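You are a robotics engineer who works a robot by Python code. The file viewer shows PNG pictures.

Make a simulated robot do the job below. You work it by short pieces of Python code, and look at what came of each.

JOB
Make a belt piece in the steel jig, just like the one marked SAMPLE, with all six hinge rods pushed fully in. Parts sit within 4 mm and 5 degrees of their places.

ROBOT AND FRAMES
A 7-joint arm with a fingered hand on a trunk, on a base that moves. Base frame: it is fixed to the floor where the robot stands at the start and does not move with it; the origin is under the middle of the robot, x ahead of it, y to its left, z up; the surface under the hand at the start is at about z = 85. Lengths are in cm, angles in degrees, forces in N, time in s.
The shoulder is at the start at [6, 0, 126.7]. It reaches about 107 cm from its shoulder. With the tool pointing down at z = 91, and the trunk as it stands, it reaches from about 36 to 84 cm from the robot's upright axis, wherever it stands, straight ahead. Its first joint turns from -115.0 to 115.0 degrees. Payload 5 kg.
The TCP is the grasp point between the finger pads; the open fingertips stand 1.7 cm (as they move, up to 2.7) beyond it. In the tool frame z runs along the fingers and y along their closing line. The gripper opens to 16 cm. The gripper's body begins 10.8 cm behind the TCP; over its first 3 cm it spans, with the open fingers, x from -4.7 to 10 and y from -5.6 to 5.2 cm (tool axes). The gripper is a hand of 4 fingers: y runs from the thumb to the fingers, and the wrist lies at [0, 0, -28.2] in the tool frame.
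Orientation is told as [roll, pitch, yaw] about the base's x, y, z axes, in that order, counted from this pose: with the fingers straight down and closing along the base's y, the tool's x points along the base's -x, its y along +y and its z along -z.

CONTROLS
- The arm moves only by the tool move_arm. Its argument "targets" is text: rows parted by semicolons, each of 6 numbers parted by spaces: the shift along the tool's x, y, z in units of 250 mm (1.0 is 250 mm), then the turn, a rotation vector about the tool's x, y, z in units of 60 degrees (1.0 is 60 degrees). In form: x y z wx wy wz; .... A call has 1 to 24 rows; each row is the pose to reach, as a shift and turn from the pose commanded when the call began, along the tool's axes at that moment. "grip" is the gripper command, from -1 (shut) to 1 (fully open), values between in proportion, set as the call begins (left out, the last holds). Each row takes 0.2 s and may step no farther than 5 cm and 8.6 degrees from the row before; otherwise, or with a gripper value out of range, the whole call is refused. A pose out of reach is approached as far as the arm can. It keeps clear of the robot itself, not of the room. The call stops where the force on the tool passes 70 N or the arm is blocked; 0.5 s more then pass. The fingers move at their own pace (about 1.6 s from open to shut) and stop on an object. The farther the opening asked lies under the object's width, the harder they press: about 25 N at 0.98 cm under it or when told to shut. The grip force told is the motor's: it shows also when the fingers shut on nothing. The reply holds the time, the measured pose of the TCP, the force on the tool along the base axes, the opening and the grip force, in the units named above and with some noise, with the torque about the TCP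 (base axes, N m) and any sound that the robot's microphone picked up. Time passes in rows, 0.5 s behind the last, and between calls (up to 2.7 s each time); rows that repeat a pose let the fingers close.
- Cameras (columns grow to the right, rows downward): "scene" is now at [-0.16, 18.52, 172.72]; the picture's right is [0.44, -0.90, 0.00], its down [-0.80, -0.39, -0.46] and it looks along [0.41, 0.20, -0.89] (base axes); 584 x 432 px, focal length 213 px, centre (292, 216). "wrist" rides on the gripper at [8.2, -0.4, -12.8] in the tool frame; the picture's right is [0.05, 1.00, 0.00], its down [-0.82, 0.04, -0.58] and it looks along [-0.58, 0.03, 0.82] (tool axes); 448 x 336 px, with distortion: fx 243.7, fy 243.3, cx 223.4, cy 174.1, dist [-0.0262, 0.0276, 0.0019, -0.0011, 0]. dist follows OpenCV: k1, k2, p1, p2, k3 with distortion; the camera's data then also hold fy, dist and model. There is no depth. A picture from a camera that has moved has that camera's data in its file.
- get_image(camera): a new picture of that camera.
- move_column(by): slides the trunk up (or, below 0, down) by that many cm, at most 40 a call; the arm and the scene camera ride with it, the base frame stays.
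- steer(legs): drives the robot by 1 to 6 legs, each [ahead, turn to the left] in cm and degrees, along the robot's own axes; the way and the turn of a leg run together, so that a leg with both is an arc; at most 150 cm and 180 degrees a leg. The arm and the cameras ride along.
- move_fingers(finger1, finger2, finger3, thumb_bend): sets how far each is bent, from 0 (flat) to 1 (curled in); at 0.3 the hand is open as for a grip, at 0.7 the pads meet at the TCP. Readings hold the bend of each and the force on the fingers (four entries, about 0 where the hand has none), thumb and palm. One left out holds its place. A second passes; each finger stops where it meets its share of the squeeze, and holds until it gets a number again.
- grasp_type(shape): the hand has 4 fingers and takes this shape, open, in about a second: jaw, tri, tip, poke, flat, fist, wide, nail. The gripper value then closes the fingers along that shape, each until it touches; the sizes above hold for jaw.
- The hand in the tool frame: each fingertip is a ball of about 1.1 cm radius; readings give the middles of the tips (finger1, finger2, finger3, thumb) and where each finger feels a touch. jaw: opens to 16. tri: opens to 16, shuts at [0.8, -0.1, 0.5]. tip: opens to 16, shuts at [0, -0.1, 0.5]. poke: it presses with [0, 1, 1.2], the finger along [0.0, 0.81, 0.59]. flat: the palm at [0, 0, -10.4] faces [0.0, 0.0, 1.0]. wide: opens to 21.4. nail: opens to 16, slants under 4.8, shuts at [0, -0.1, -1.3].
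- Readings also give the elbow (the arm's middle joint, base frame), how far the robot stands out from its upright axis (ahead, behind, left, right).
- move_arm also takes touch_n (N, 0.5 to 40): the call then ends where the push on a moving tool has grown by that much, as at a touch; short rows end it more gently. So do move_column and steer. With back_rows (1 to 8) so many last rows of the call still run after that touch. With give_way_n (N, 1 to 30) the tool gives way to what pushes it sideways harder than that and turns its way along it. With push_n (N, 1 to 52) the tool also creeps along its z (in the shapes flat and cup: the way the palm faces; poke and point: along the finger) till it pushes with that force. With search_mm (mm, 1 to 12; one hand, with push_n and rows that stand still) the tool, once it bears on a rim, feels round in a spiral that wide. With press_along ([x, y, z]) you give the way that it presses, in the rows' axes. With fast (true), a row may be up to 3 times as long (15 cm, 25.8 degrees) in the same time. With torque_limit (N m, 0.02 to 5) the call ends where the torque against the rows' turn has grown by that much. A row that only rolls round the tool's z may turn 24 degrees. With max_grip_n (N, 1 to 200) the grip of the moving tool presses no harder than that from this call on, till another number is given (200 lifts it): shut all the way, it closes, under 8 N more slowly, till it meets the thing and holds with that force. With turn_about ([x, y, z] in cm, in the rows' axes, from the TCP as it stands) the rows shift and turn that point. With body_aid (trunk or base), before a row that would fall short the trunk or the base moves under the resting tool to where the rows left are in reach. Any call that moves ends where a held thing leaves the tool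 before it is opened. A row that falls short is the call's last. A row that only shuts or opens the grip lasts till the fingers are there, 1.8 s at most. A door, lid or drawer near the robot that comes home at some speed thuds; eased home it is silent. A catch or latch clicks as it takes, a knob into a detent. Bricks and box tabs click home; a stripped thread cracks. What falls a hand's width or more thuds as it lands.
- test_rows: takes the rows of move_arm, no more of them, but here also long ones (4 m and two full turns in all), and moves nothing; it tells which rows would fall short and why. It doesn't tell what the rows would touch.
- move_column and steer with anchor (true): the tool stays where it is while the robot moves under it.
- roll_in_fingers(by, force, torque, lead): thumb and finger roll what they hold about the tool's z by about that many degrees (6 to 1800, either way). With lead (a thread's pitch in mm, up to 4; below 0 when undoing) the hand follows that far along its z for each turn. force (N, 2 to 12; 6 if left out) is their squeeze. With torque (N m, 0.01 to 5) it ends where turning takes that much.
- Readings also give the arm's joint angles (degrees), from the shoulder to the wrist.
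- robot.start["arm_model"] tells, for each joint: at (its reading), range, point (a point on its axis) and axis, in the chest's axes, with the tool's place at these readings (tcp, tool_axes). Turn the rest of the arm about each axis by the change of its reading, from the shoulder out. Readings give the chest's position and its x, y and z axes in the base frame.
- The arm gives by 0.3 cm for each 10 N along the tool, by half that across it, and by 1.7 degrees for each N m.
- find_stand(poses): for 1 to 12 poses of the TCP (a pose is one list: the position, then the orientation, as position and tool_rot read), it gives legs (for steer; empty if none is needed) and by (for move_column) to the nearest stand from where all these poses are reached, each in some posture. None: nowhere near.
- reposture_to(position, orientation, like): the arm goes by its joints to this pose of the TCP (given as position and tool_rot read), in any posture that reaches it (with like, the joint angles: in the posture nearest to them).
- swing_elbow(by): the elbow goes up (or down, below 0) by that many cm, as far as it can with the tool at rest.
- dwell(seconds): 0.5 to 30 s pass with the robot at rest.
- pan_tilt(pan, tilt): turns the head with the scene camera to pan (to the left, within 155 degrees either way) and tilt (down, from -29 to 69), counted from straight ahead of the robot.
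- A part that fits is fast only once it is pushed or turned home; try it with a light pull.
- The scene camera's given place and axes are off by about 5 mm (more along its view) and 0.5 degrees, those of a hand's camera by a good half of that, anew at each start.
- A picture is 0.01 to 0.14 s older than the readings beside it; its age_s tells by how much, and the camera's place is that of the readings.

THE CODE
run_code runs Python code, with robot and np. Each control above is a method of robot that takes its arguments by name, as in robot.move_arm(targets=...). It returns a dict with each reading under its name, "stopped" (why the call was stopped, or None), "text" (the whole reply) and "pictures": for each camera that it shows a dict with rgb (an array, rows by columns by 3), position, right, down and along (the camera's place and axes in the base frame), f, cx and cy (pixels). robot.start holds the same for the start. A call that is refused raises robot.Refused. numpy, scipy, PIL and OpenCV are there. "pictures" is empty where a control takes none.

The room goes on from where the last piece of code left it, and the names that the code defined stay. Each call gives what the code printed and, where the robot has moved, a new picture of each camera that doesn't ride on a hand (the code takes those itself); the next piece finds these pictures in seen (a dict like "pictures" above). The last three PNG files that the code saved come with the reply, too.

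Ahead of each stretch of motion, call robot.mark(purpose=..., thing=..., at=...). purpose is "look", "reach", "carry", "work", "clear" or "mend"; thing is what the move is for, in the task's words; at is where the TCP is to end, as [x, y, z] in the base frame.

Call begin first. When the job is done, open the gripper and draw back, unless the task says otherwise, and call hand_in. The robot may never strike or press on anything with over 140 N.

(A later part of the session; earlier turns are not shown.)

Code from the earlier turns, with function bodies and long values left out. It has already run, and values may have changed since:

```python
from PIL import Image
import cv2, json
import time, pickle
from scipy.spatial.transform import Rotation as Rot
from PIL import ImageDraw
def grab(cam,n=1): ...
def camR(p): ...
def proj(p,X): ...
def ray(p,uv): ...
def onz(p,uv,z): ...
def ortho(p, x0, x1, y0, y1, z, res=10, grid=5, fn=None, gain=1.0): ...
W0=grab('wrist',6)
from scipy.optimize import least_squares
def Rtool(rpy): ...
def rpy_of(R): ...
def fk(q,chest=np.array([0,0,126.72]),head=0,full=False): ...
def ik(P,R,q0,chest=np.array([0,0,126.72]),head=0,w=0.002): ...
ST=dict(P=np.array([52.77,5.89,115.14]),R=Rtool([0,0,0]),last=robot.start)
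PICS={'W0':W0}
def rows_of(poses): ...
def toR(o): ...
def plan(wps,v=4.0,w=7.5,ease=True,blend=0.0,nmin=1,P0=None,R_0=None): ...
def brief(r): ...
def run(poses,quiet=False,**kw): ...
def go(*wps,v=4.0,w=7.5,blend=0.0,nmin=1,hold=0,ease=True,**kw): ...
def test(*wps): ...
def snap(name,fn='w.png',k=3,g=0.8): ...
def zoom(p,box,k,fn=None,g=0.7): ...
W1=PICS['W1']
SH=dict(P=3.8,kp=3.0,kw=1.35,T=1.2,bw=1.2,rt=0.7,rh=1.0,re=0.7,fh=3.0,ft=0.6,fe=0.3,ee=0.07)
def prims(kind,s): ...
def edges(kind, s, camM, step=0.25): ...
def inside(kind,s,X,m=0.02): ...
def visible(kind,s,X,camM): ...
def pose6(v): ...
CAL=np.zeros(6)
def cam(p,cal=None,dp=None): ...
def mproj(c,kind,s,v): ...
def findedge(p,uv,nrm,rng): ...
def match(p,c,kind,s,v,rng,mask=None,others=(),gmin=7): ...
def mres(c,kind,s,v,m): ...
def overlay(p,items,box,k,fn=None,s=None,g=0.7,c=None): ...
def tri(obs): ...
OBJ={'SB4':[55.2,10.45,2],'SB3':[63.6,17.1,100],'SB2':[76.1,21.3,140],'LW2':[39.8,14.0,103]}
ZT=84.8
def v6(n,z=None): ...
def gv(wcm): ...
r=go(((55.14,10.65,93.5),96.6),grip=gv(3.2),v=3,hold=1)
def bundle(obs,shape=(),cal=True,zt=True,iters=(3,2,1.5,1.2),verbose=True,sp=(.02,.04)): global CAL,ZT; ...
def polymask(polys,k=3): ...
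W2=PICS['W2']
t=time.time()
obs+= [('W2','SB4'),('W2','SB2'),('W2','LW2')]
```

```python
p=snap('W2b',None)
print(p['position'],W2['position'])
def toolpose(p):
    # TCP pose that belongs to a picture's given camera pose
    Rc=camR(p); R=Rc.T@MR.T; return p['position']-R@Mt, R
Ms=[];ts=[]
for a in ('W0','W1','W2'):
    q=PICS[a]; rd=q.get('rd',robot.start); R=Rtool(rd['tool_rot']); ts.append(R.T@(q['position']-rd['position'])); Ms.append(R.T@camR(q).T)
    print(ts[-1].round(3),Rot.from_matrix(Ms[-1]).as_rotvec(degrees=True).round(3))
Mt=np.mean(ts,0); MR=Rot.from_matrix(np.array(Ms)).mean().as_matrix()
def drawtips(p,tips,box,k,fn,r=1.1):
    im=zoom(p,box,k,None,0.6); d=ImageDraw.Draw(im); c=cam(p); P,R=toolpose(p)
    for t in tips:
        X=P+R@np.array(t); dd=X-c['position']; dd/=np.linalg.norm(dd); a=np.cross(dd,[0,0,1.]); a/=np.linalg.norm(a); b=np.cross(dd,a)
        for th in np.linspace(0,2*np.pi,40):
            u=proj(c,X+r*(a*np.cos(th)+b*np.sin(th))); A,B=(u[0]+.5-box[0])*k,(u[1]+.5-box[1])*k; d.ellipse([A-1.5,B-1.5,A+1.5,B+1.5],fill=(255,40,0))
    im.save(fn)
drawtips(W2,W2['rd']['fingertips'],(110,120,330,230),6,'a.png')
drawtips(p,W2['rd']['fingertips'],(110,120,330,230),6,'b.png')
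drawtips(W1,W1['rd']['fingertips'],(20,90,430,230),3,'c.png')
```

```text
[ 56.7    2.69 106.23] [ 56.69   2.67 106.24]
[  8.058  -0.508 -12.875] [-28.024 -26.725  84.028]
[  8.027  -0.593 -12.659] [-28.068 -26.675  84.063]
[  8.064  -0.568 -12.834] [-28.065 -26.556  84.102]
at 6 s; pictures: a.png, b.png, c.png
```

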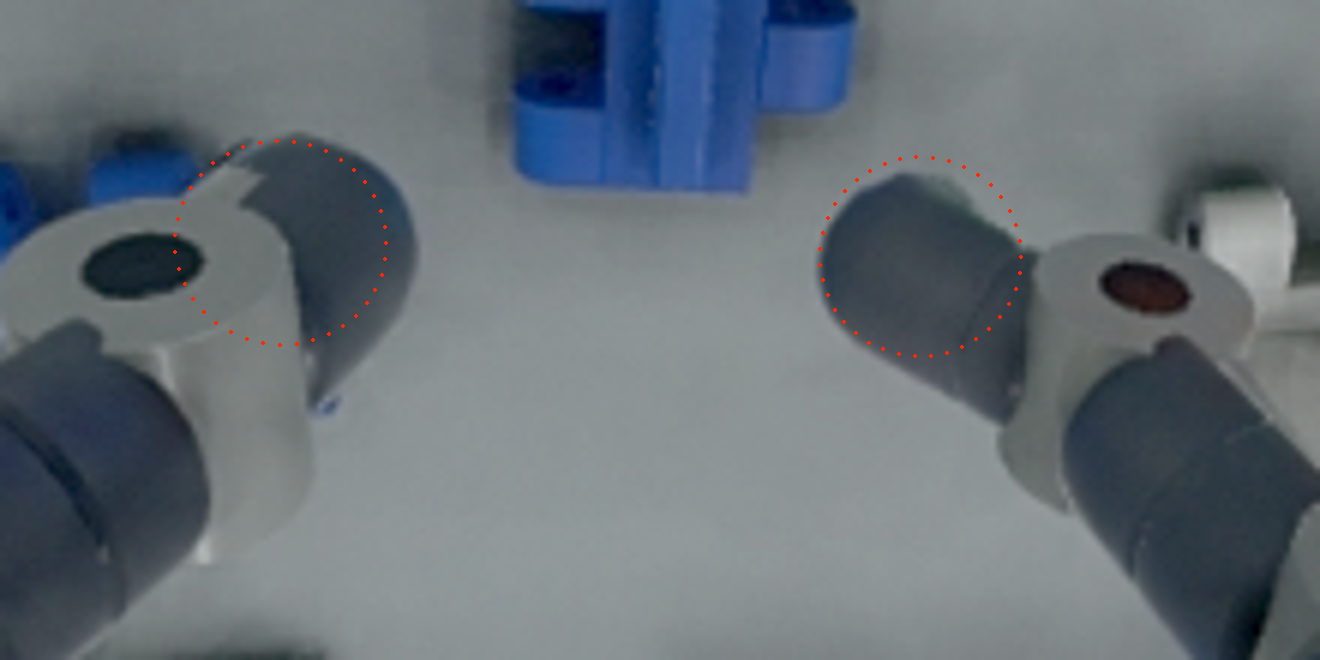

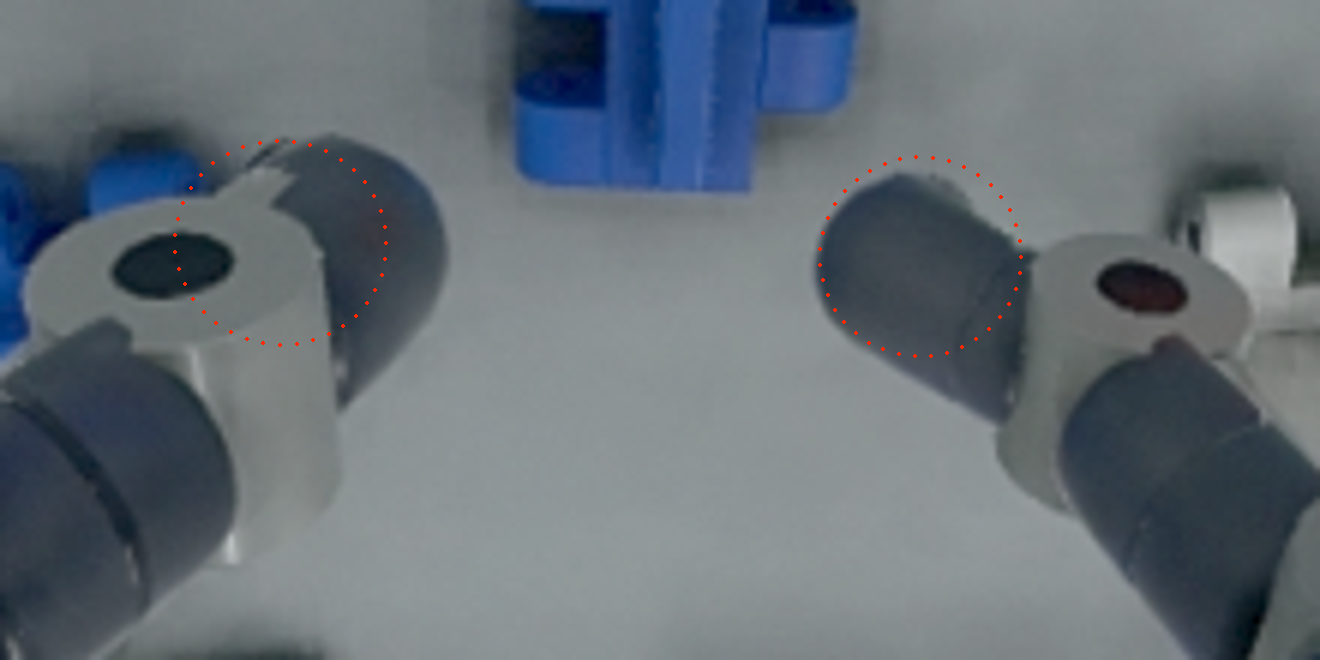

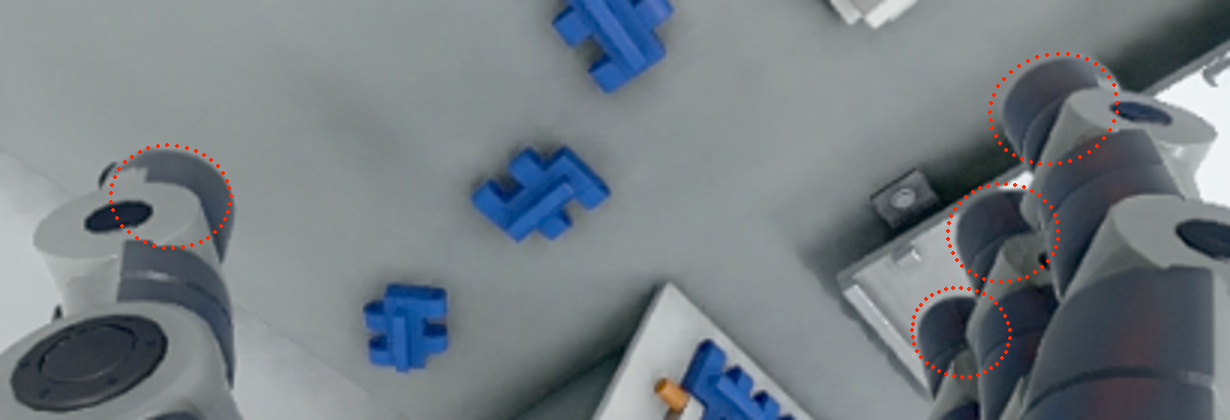

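```python
P,R=toolpose(PICS['W2b']); print(P,rpy_of(R),ST['P'])
r=go(((54.9,10.56,89.6),96.7),grip=gv(1.9),v=1.5,hold=1)
print(r['fingertips'])
p=snap('W3'); print(toolpose(p)[0])
r=go(((54.9,10.56,87.7),96.7),v=0.2,ease=False,touch_n=2)
print(r['fingertips'])
p=snap('W4','w2.png'); print(toolpose(p)[0])
```

```text
[55.2206696  10.63092267 93.44615277] [ 7.68835538e-02 -3.37975292e-02  9.64826957e+01] [55.14 10.65 93.5 ]
t=7.1 pos [54.87, 10.56, 89.58] rot [0.0, -0.1, 96.5] F [0.3, -0.3, -0.3] w 1.95 gf 0.1 ff [0.1, 0.0, 0.0, 0.0, 0.0, 0.0] q [4.5, 46.3, 20.0, 110.6, -39.8, 33.0, -157.2] chest [-0.03, -0.01, 126.7] 
  > joints allow a turn about the tool's z of: [360.0, -30.0]
[[2.98, 12.17, -1.25], [0.05, 2.02, 0.66], [-3.04, 12.12, -1.17], [-0.02, -2.28, 0.45]]
[54.79953248 10.39837302 89.51082803]
t=9.4 pos [55.05, 10.54, 87.82] rot [0.1, -0.1, 96.5] F [0.1, -0.1, 0.0] w 1.92 gf 0.1 ff [0.1, 0.0, 0.1, 0.0, 0.1, 0.1] q [3.7, 48.6, 18.8, 109.9, -40.4, 31.1, -155.8] chest [-0.02, 0.0, 126.7] 
  > joints allow a turn about the tool's z of: [360.0, -30.0]
[[2.98, 12.17, -1.25], [0.05, 2.02, 0.66], [-3.04, 12.12, -1.17], [-0.02, -2.28, 0.45]]
[54.92307258 10.42433483 87.69421572]
at 9 s; pictures: scene, w.png, w2.png
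```

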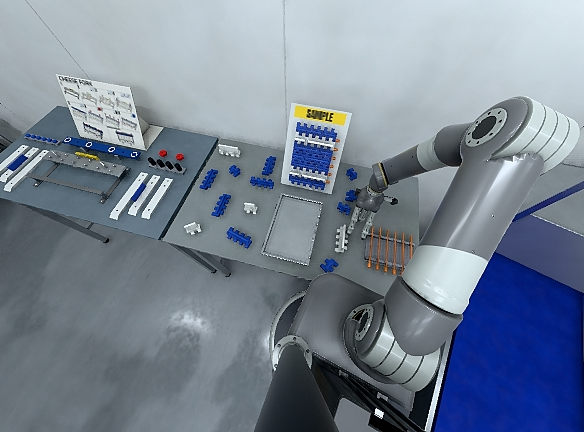

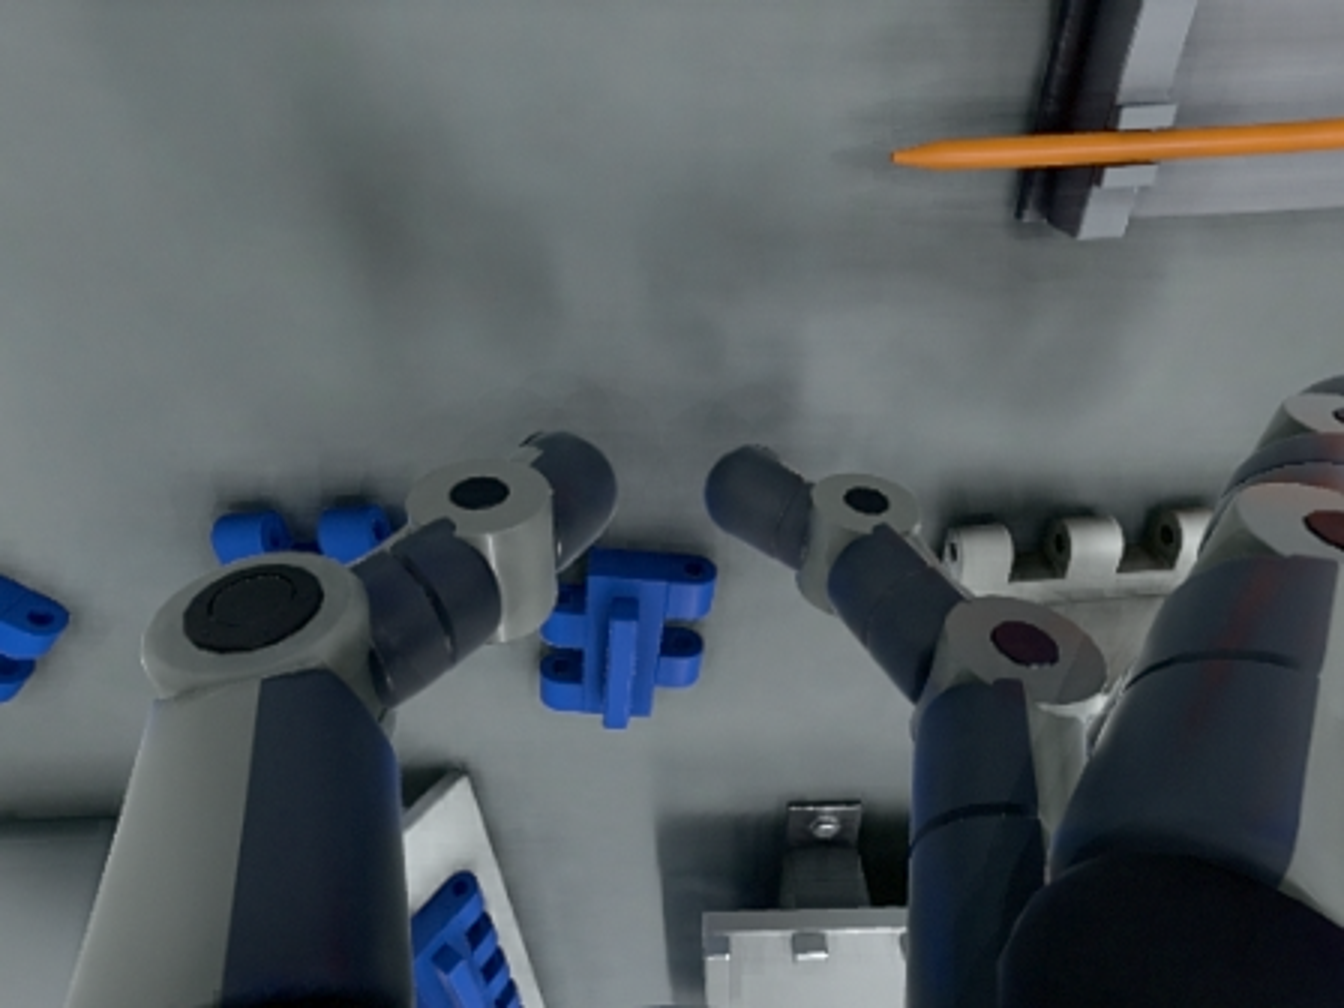

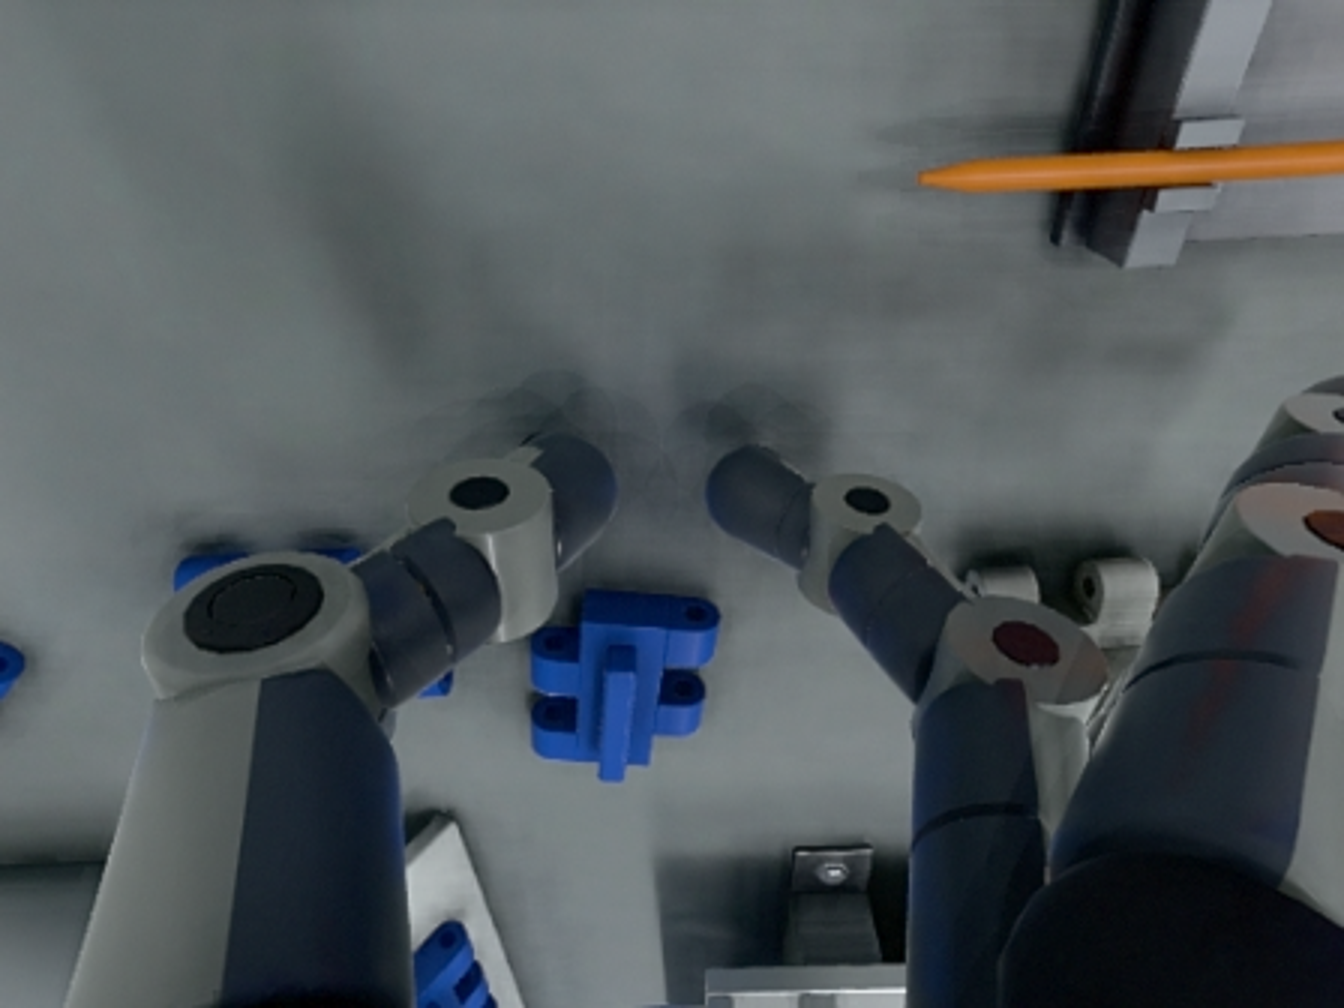

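```python
FM2=polymask([[(510,420),(625,430),(625,560),(570,580),(560,640),(500,655),(410,720),(415,1008),(50,1008),(130,620),(200,545),(345,545),(400,470)],[(695,440),(800,435),(930,480),(980,585),(1150,590),(1220,470),(1290,370),(1344,360),(1344,1008),(895,1008),(900,700),(790,610),(695,530)]])
W3=PICS['W3'];W4=PICS['W4']; W3['mask']=FM2; W4['mask']=FM2
print(onz(cam(W4),(206,238.5),ZT+2.4),onz(cam(W3),(207,221),ZT+2.4))
X=onz(cam(W4),(206,238.5),ZT+2.4)
OBJ['SB4n']=[X[0],X[1],6.7]
bundle([('W3','SB4n'),('W4','SB4n')],cal=False,zt=False,iters=(5,3,2,1.5),sp=(.001,.001))
obs+=[('W3','SB4n'),('W4','SB4n'),('W3','LW2'),('W4','LW2'),('W3','SB3'),('W3','SB2')]
bundle(obs,shape=('P','kp','kw','T','bw','rt','rh','re','fh','ft','fe','ee'),iters=(3,2,1.5,1.2),sp=(.06,.06))
overlay(W4,[(n[:2],v6(n)) for n in ['SB4n','LW2','SB3']],(0,130,448,280),3,'a.png')
overlay(W4,[(n[:2],v6(n)) for n in ['SB4n']],(165,185,255,270),12,'b.png',g=0.55)
```

```text
[54.92444858 17.56733044 87.72585213] [54.83247555 17.4278179  87.72585213]
ZT 85.326 +- 0.001 CAL [ 0.35  -0.287 -0.426 -0.27  -0.027 -0.233] [0.001 0.001 0.001 0.001 0.001 0.001]
{'P': 3.78, 'kp': 2.987, 'kw': 1.38, 'T': 1.339, 'bw': 1.153, 'rt': 0.729, 'rh': 1.066, 're': 0.678, 'fh': 3.543, 'ft': 0.741, 'fe': 0.655, 'ee': 0.04}
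{'SB4n': [54.92, 18.1, 4.41]}
[('W3', 'SB4n', 139, 0.6), ('W4', 'SB4n', 166, 0.38)]
{'W3': [-0.0, 0.0, -0.0, -0.0, -0.0, 0.0], 'W4': [0.0, -0.0, 0.0, 0.0, 0.0, -0.0]}
ZT 85.206 +- 0.31 CAL [ 0.283 -0.324 -0.47  -0.298 -0.021 -0.138] [0.069 0.179 0.252 0.069 0.175 0.243]
{'P': 3.785, 'kp': 3.0, 'kw': 1.384, 'T': 1.36, 'bw': 1.153, 'rt': 0.752, 'rh': 1.072, 're': 0.684, 'fh': 3.557, 'ft': 0.746, 'fe': 0.655, 'ee': 0.042}
{'LW2': [39.78, 13.49, 105.62], 'SB2': [76.04, 21.6, 144.69], 'SB3': [63.34, 17.41, 103.41], 'SB4': [55.01, 10.55, 6.62], 'SB4n': [55.03, 18.21, 3.56]}
[('W0', 'SB4', 164, 0.19), ('W0', 'SB3', 174, 0.1), ('W0', 'SB2', 173, 0.1), ('W1', 'SB4', 162, 0.1), ('W1', 'SB3', 171, 0.09), ('W1', 'SB2', 166, 0.1), ('W1', 'LW2', 252, 0.1), ('W2', 'SB4', 167, 0.1), ('W2', 'SB2', 81, 0.13), ('W2', 'LW2', 98, 0.1), ('W3', 'SB4n', 142, 0.14), ('W4', 'SB4n', 161, 0.17), ('W3', 'LW2', 42, 0.09), ('W4', 'LW2', 19, 0.07), ('W3', 'SB3', 23, 0.09), ('W3', 'SB2', 31, 0.1)]
{'W0': [-0.02, -0.01, 0.04, 0.03, -0.03, -0.02], 'W1': [0.09, 0.02, -0.05, -0.01, 0.06, -0.02], 'W2': [0.03, -0.04, 0.02, 0.01, 0.0, -0.02], 'W3': [-0.1, 0.04, -0.03, -0.04, -0.07, 0.01], 'W4': [0.0, -0.03, 0.0, -0.0, 0.03, 0.05]}
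at 9 s; pictures: a.png, b.png
```

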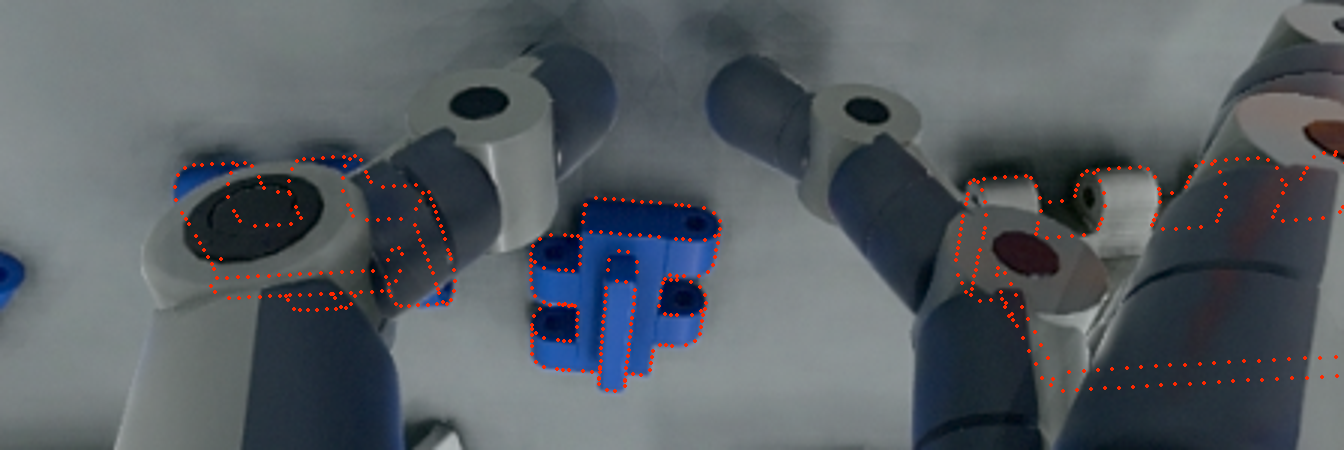

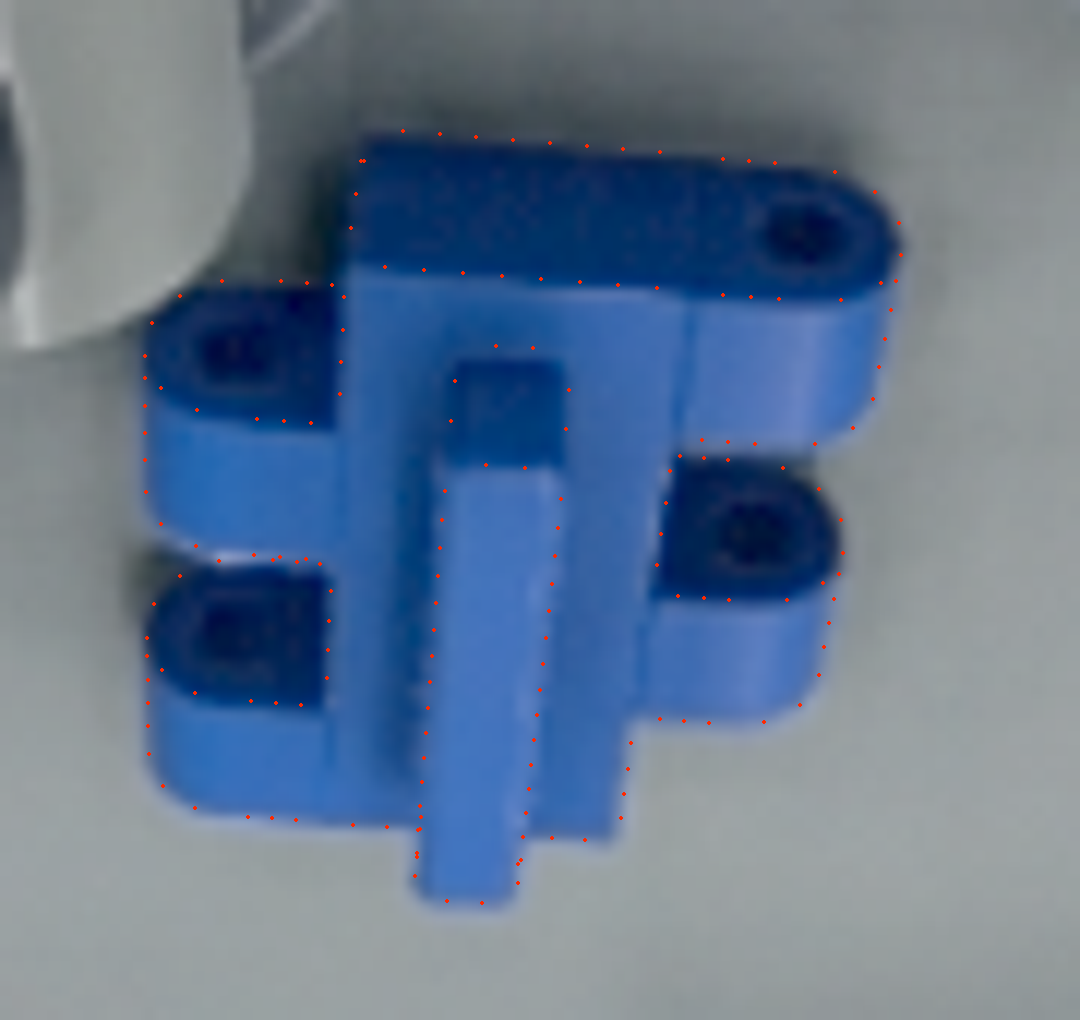

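```python
robot.mark(purpose='mend',thing='short blue module',at=[54.93,18.2,88.1])
r=go(((54.9,11.5,91.5),None),((54.93,18.2,94),93.6),v=3,blend=0.7)
r=robot.grasp_type(shape='jaw'); ST['last']=r
ps=[(np.array([54.93,18.2,z]),toR(93.6)) for z in (93.9,93.7,93.4,93,92.5,92,91.4,90.8,90.3,90,90)]
r=run(ps,grip=gv(1.9)); print(r['fingertips'])
p=snap('W5'); print(toolpose(p)[0])
```

```text
t=10.8 pos [55.03, 18.25, 94.06] rot [-0.2, 0.2, 93.6] F [-0.3, -0.4, 0.4] w 1.92 gf 0.1 ff [0.0, 0.0, 0.1, 0.1, 0.0, 0.1] q [-2.1, 42.9, 22.7, 107.9, -38.4, 40.2, -151.3] chest [-0.03, 0.02, 126.7] 
  > joints allow a turn about the tool's z of: [360.0, -30.0]
t=14.4 pos [55.05, 18.25, 89.98] rot [-0.1, 0.1, 93.7] F [-1.3, -0.1, 0.1] w 2.41 gf 10.6 ff [0.0, 0.1, 0.0, 0.0, 0.1, 0.0] q [-3.8, 47.6, 20.6, 106.8, -39.8, 35.9, -148.1] chest [-0.02, 0.01, 126.7] 
  > joints allow a turn about the tool's z of: [360.0, -30.0]
[[3.01, 1.81, 0.55], [0.01, 1.9, 0.63], [-3.04, 1.78, 0.58], [0.0, -2.6, 0.29]]
[54.90751372 18.06778697 89.94942743]
at 14 s; pictures: scene, w.png
```

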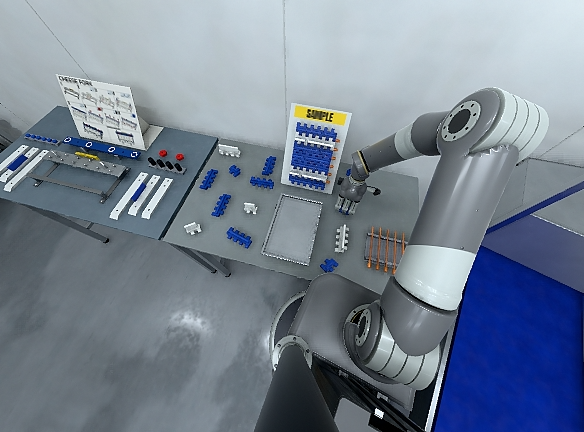

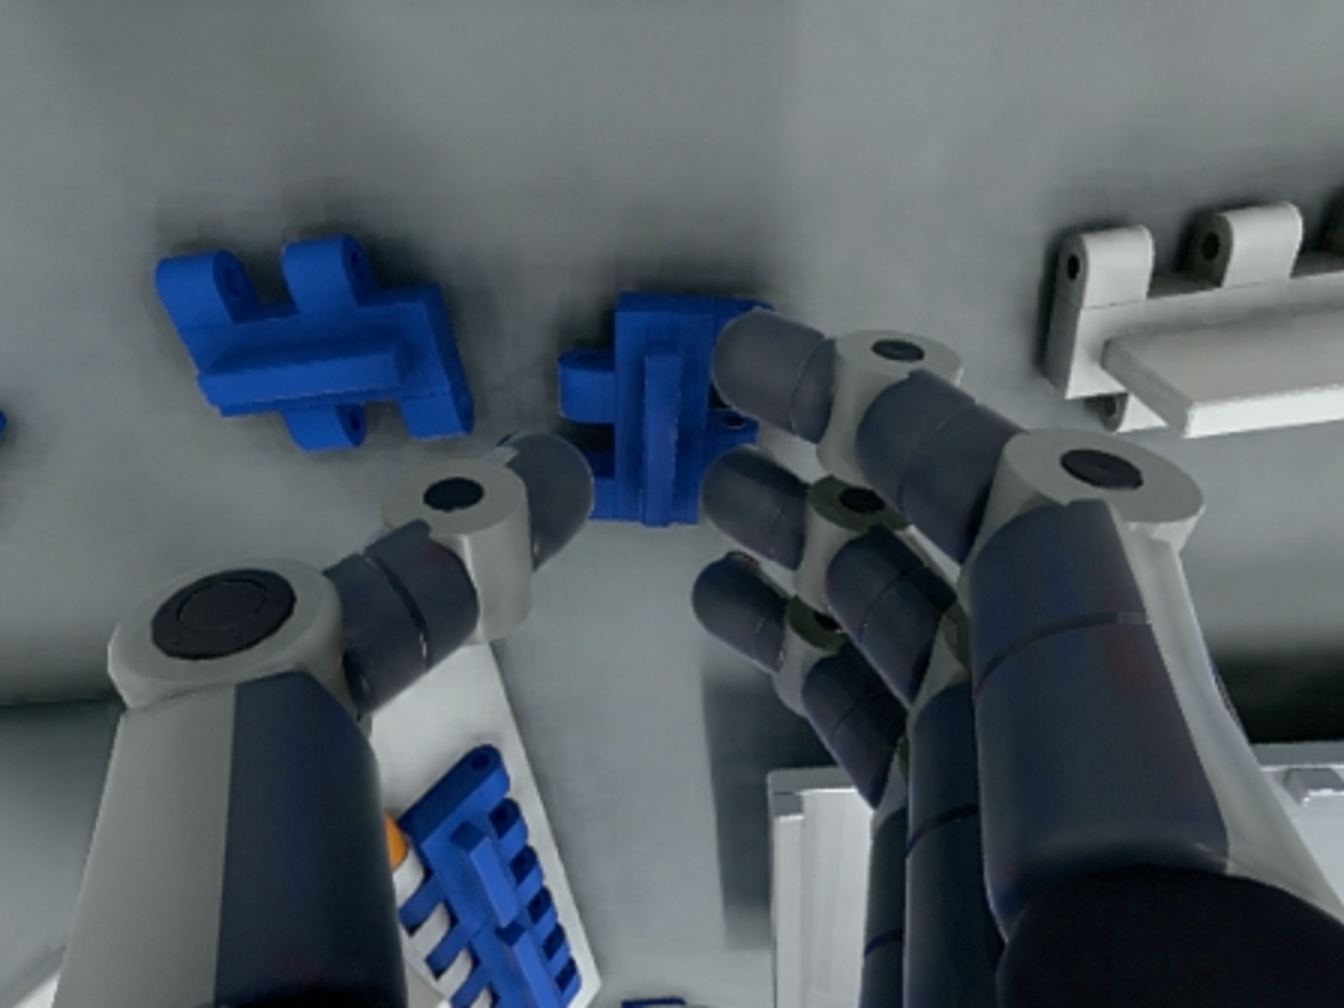

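```python
FMJ=polymask([[(490,425),(590,425),(628,470),(625,540),(570,590),(560,640),(500,660),(410,720),(415,1008),(50,1008),(95,620),(170,550),(330,545),(375,470)],[(700,345),(745,298),(840,320),(960,335),(1030,420),(1200,450),(1230,620),(1344,850),(1344,1008),(850,1008),(860,810),(770,700),(685,620),(690,560),(735,545),(692,510),(700,455),(745,432),(705,400)]])
def fitmod(p,kind,v0,free=(0,1,5),iters=(4,3,2,1.5),mask=None,others=(),c=None,prior=None,gmin=7):
    c=c or cam(p); v=np.array(v0,float); free=list(free); mask=p.get('mask') if mask is None else mask; vi=v.copy()
    for rng in iters:
        m=match(p,c,kind,SH,v,rng,mask,others,gmin); X=mproj(c,kind,SH,v)[0][m[0]]
        def f(x):
            u=v.copy(); u[free]=x; t,R=pose6(u)
            r=np.sum((proj(c,X@R.T+t)-m[1])*m[2],1)*m[3]/0.4
            pr=(x-vi[free])/(np.array(prior) if prior is not None else 30)
            return np.r_[np.sign(r)*np.sqrt(np.log1p(r*r)),pr]
        s=least_squares(f,v[free],max_nfev=20); v[free]=s.x
    res=mres(c,kind,SH,v,m)/np.maximum(m[3],1e-3)
    sd=np.sqrt(np.diag(np.linalg.inv(s.jac.T@s.jac)))
    return v,dict(n=len(res),med=round(float(np.median(np.abs(res))),2),inl=round(float(np.mean(np.abs(res)<0.6)),2),sd=sd.round(3).tolist())
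def intool(p,v):
    P,R=toolpose(p); t,Rm=pose6(v); return R.T@(t-P), R.T@Rm
def showrel(p,v):
    t,Rm=intool(p,v); print('in tool: pos',t.round(3),'axis y_mod',Rm[:,1].round(4),'z_mod',Rm[:,2].round(4))
W5=PICS['W5']; W5['mask']=FMJ
v,info=fitmod(W5,'SB',v6('SB4n')); print(v.round(2),info); showrel(W5,v)
v2,info=fitmod(W5,'SB',v6('SB3')); print(v2.round(2),info,OBJ['SB3'])
v2,info=fitmod(W5,'LW',v6('LW2')); print(v2.round(2),info,OBJ['LW2'])
overlay(W5,[('SB',v)],(165,80,275,190),10,'a.png',g=0.55)
t,Rm=intool(W5,v); tgt=ST['P']+ST['R']@np.array([t[0],t[1]+0.08,0]); print(tgt)
r=go(((tgt[0],tgt[1],88.9),None),((tgt[0],tgt[1],87.6),None),v=0.25,ease=False,touch_n=2); print(r['fingertips'])
p=snap('W6'); print(toolpose(p)[0])
```

```text
[55.06 18.18 85.21  0.    0.    4.06] {'n': 97, 'med': 0.24, 'inl': 0.86, 'sd': [0.008, 0.009, 0.25]}
in tool: pos [-0.097 -0.14   4.744] axis y_mod [-1.      0.0068  0.0013] z_mod [-0.0013 -0.0038 -1.    ]
[ 63.39  17.39  85.21   0.     0.   103.33] {'n': 168, 'med': 0.19, 'inl': 0.95, 'sd': [0.005, 0.005, 0.133]} [63.337096761187354, 17.413706419716792, 103.40868841135627]
[ 39.83  13.46  85.21   0.     0.   105.61] {'n': 119, 'med': 0.19, 'inl': 0.85, 'sd': [0.005, 0.011, 0.144]} [39.775043905989406, 13.48817338733903, 105.62012472573755]
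[54.98364426 18.30089044 90.        ]
t=16.7 pos [55.03, 18.41, 88.21] rot [-0.1, 0.1, 93.7] F [-0.1, 0.9, 2.0] w 1.91 gf 0.0 ff [1.1, 0.0, 0.1, 0.0, 0.0, 0.0] q [-4.6, 49.7, 19.7, 106.0, -40.4, 34.4, -146.8] chest [-0.04, 0.01, 126.7] STOP:stopped in row 9: the force on the tool changed by as much as was asked; the commanded pose now lies on the row's line, as far along as the tool got
  > touch: [[2.57, 1.84, 1.85], -, -, -]
  > joints allow a turn about the tool's z of: [360.0, -40.0]
  > stopped in row 9: the force on the tool changed by as much as was asked; the commanded pose now lies on the row's line, as far along as the tool got
[[3.03, 2.03, 0.6], [-0.03, 1.99, 0.61], [-2.96, 1.93, 0.53], [-0.02, -2.17, 0.39]]
[55.04408207 18.17799572 88.22026342]
at 17 s; pictures: scene, a.png, w.png
```

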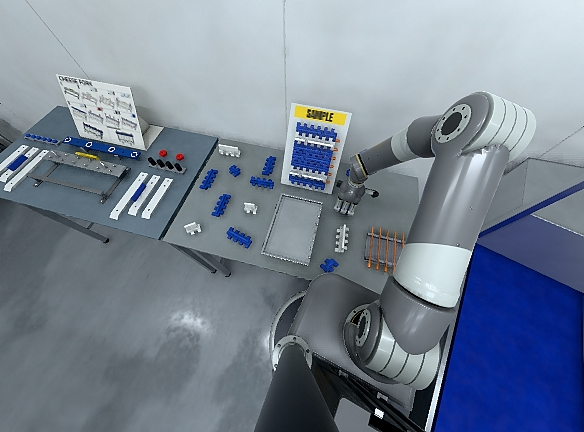

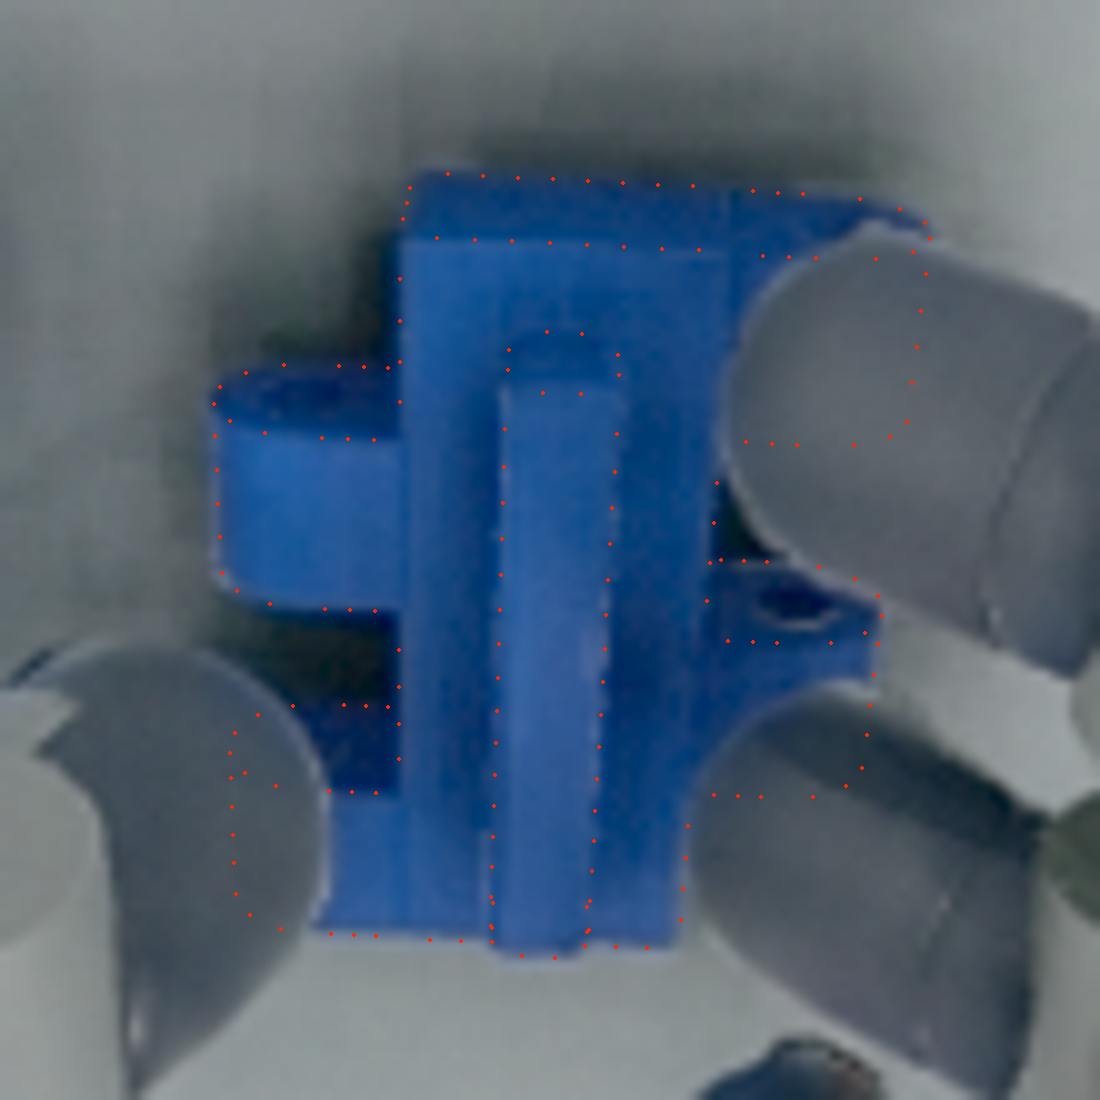

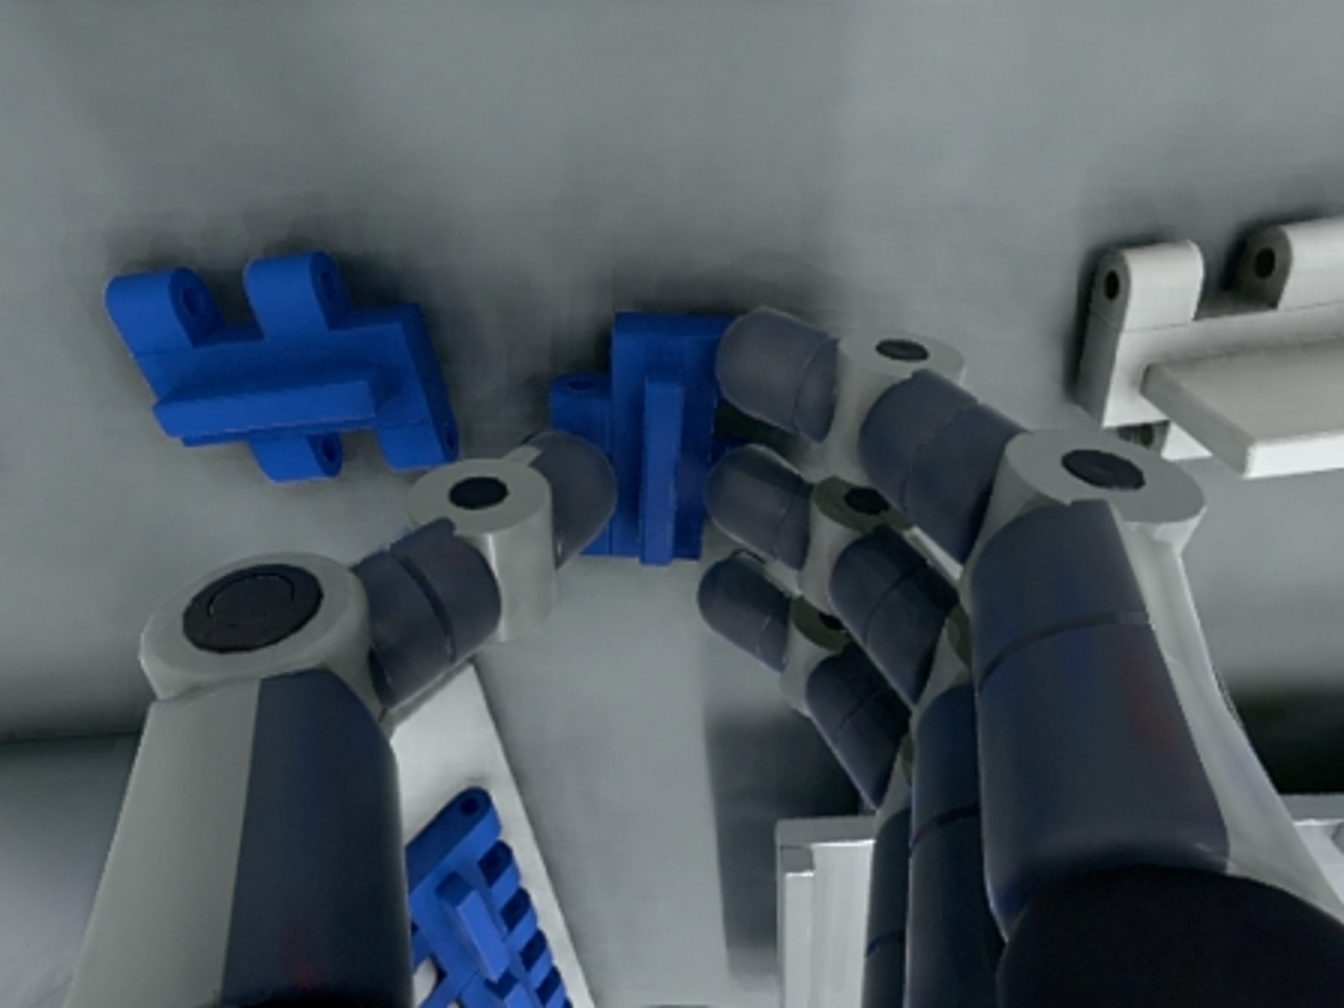

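```python
ST['P']=np.array([tgt[0],tgt[1],88.2])
robot.mark(purpose='reach',thing='short blue module',at=[tgt[0],tgt[1],88.3])
Pg=np.array([tgt[0],tgt[1],88.32])
r=run([(Pg,ST['R'])]*5,grip=-1,max_grip_n=12); print(r['fingertips'])
p=snap('W7'); print(toolpose(p)[0])
```

```text
t=18.2 pos [55.01, 18.3, 88.37] rot [-0.1, 0.1, 93.7] F [-0.1, -0.7, 0.5] w 0.26 gf 12.2 ff [2.3, 5.0, 2.1, 0.0, 8.1, 0.1] q [-4.5, 49.5, 19.7, 106.1, -40.4, 34.4, -146.8] chest [-0.03, 0.01, 126.7] 
  > mean force: [0.1, -0.11, 0.55]
  > touch: [[2.48, 0.28, 0.82], [-0.02, 0.46, 0.73], [-2.34, 0.49, 0.74], [-0.04, -0.35, 0.81]]
  > joints allow a turn about the tool's z of: [360.0, -40.0]
[[2.95, 0.85, 0.56], [0.05, 1.19, 0.59], [-3.03, 0.95, 0.53], [-0.04, -1.28, 0.33]]
[54.94180191 18.23530223 88.44126159]
at 18 s; pictures: scene, w.png
```

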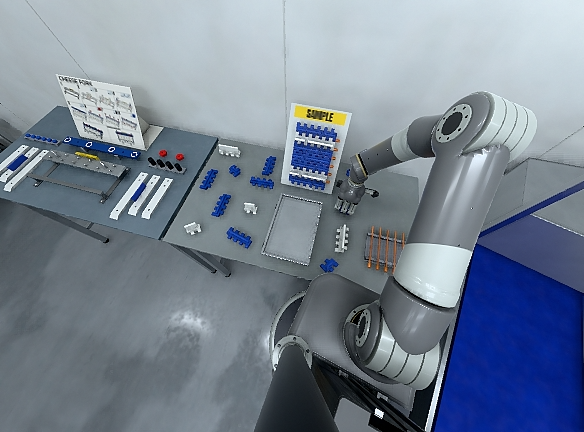

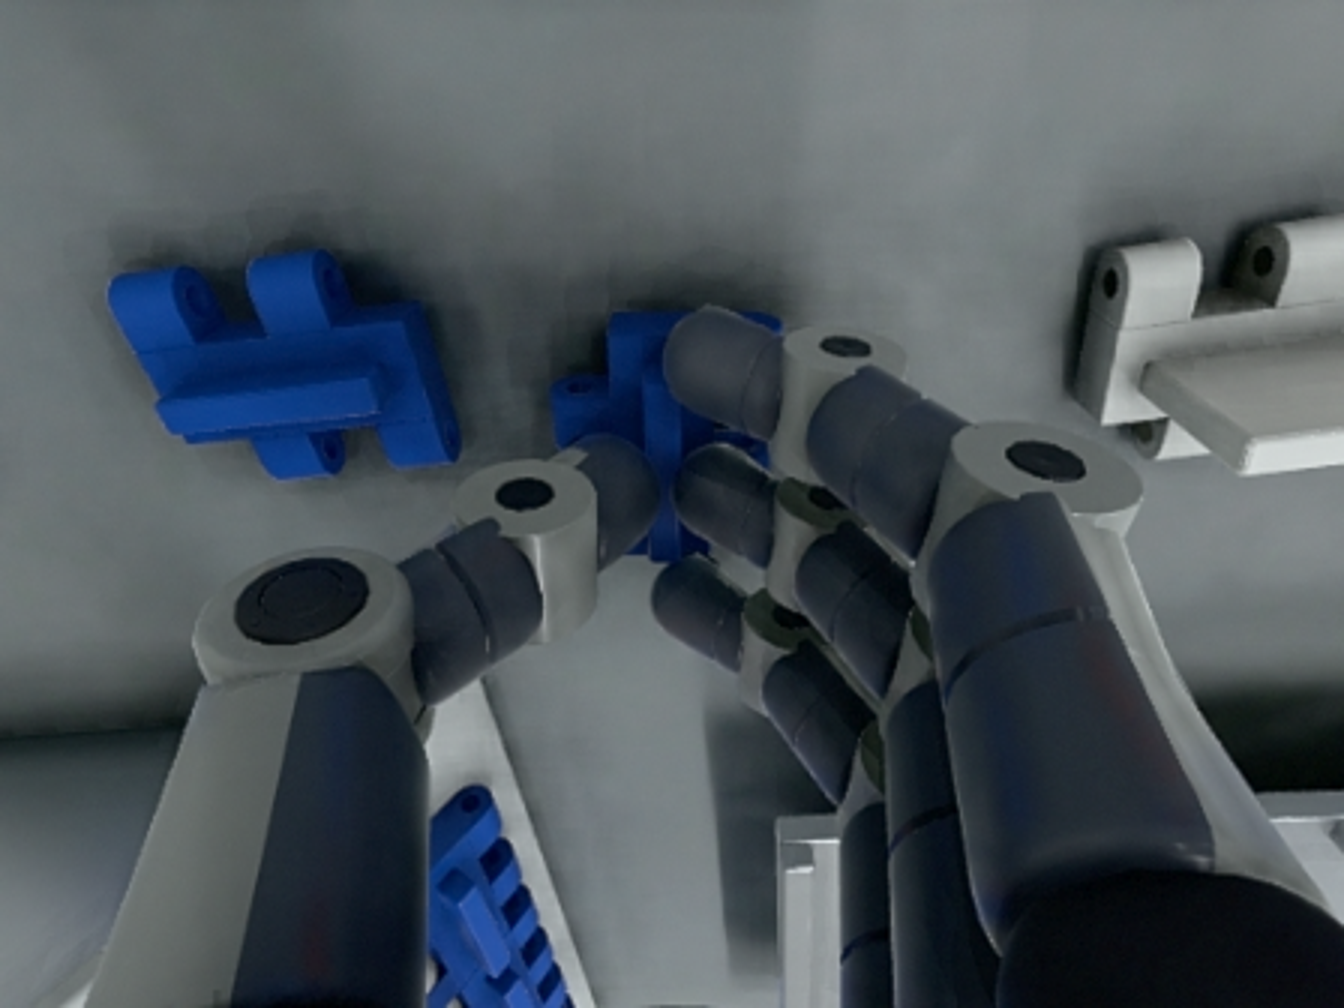

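```python
def sheet(items,fn,k=8,g=0.9,cols=3):
    ims=[]
    for a,box in items:
        im=zoom(PICS[a],box,k,None,g); d=ImageDraw.Draw(im)
        for x in range((box[0]+9)//10*10,box[2],10): d.line([((x+.5-box[0])*k,0),((x+.5-box[0])*k,6)],fill=(255,255,0)); d.text(((x+.5-box[0])*k+2,5),str(x),fill=(255,255,0))
        for y in range((box[1]+9)//10*10,box[3],10): d.line([(0,(y+.5-box[1])*k),(6,(y+.5-box[1])*k)],fill=(255,255,0)); d.text((8,(y+.5-box[1])*k-4),str(y),fill=(255,255,0))
        d.text((im.size[0]-40,im.size[1]-14),a,fill=(255,0,0)); ims.append(im)
    w=max(i.size[0] for i in ims);h=max(i.size[1] for i in ims); rows=(len(ims)+cols-1)//cols
    S=Image.new('RGB',(w*cols,h*rows))
    for i,im in enumerate(ims): S.paste(im,((i%cols)*w,(i//cols)*h))
    S.save(fn)
sheet([('W0',(355,0,435,80)),('W2',(230,256,310,336)),('W3',(228,256,308,336)),('W1',(280,140,360,220))],'a.png',k=8,cols=2)
```

```text
at 18 s; pictures: a.png
```

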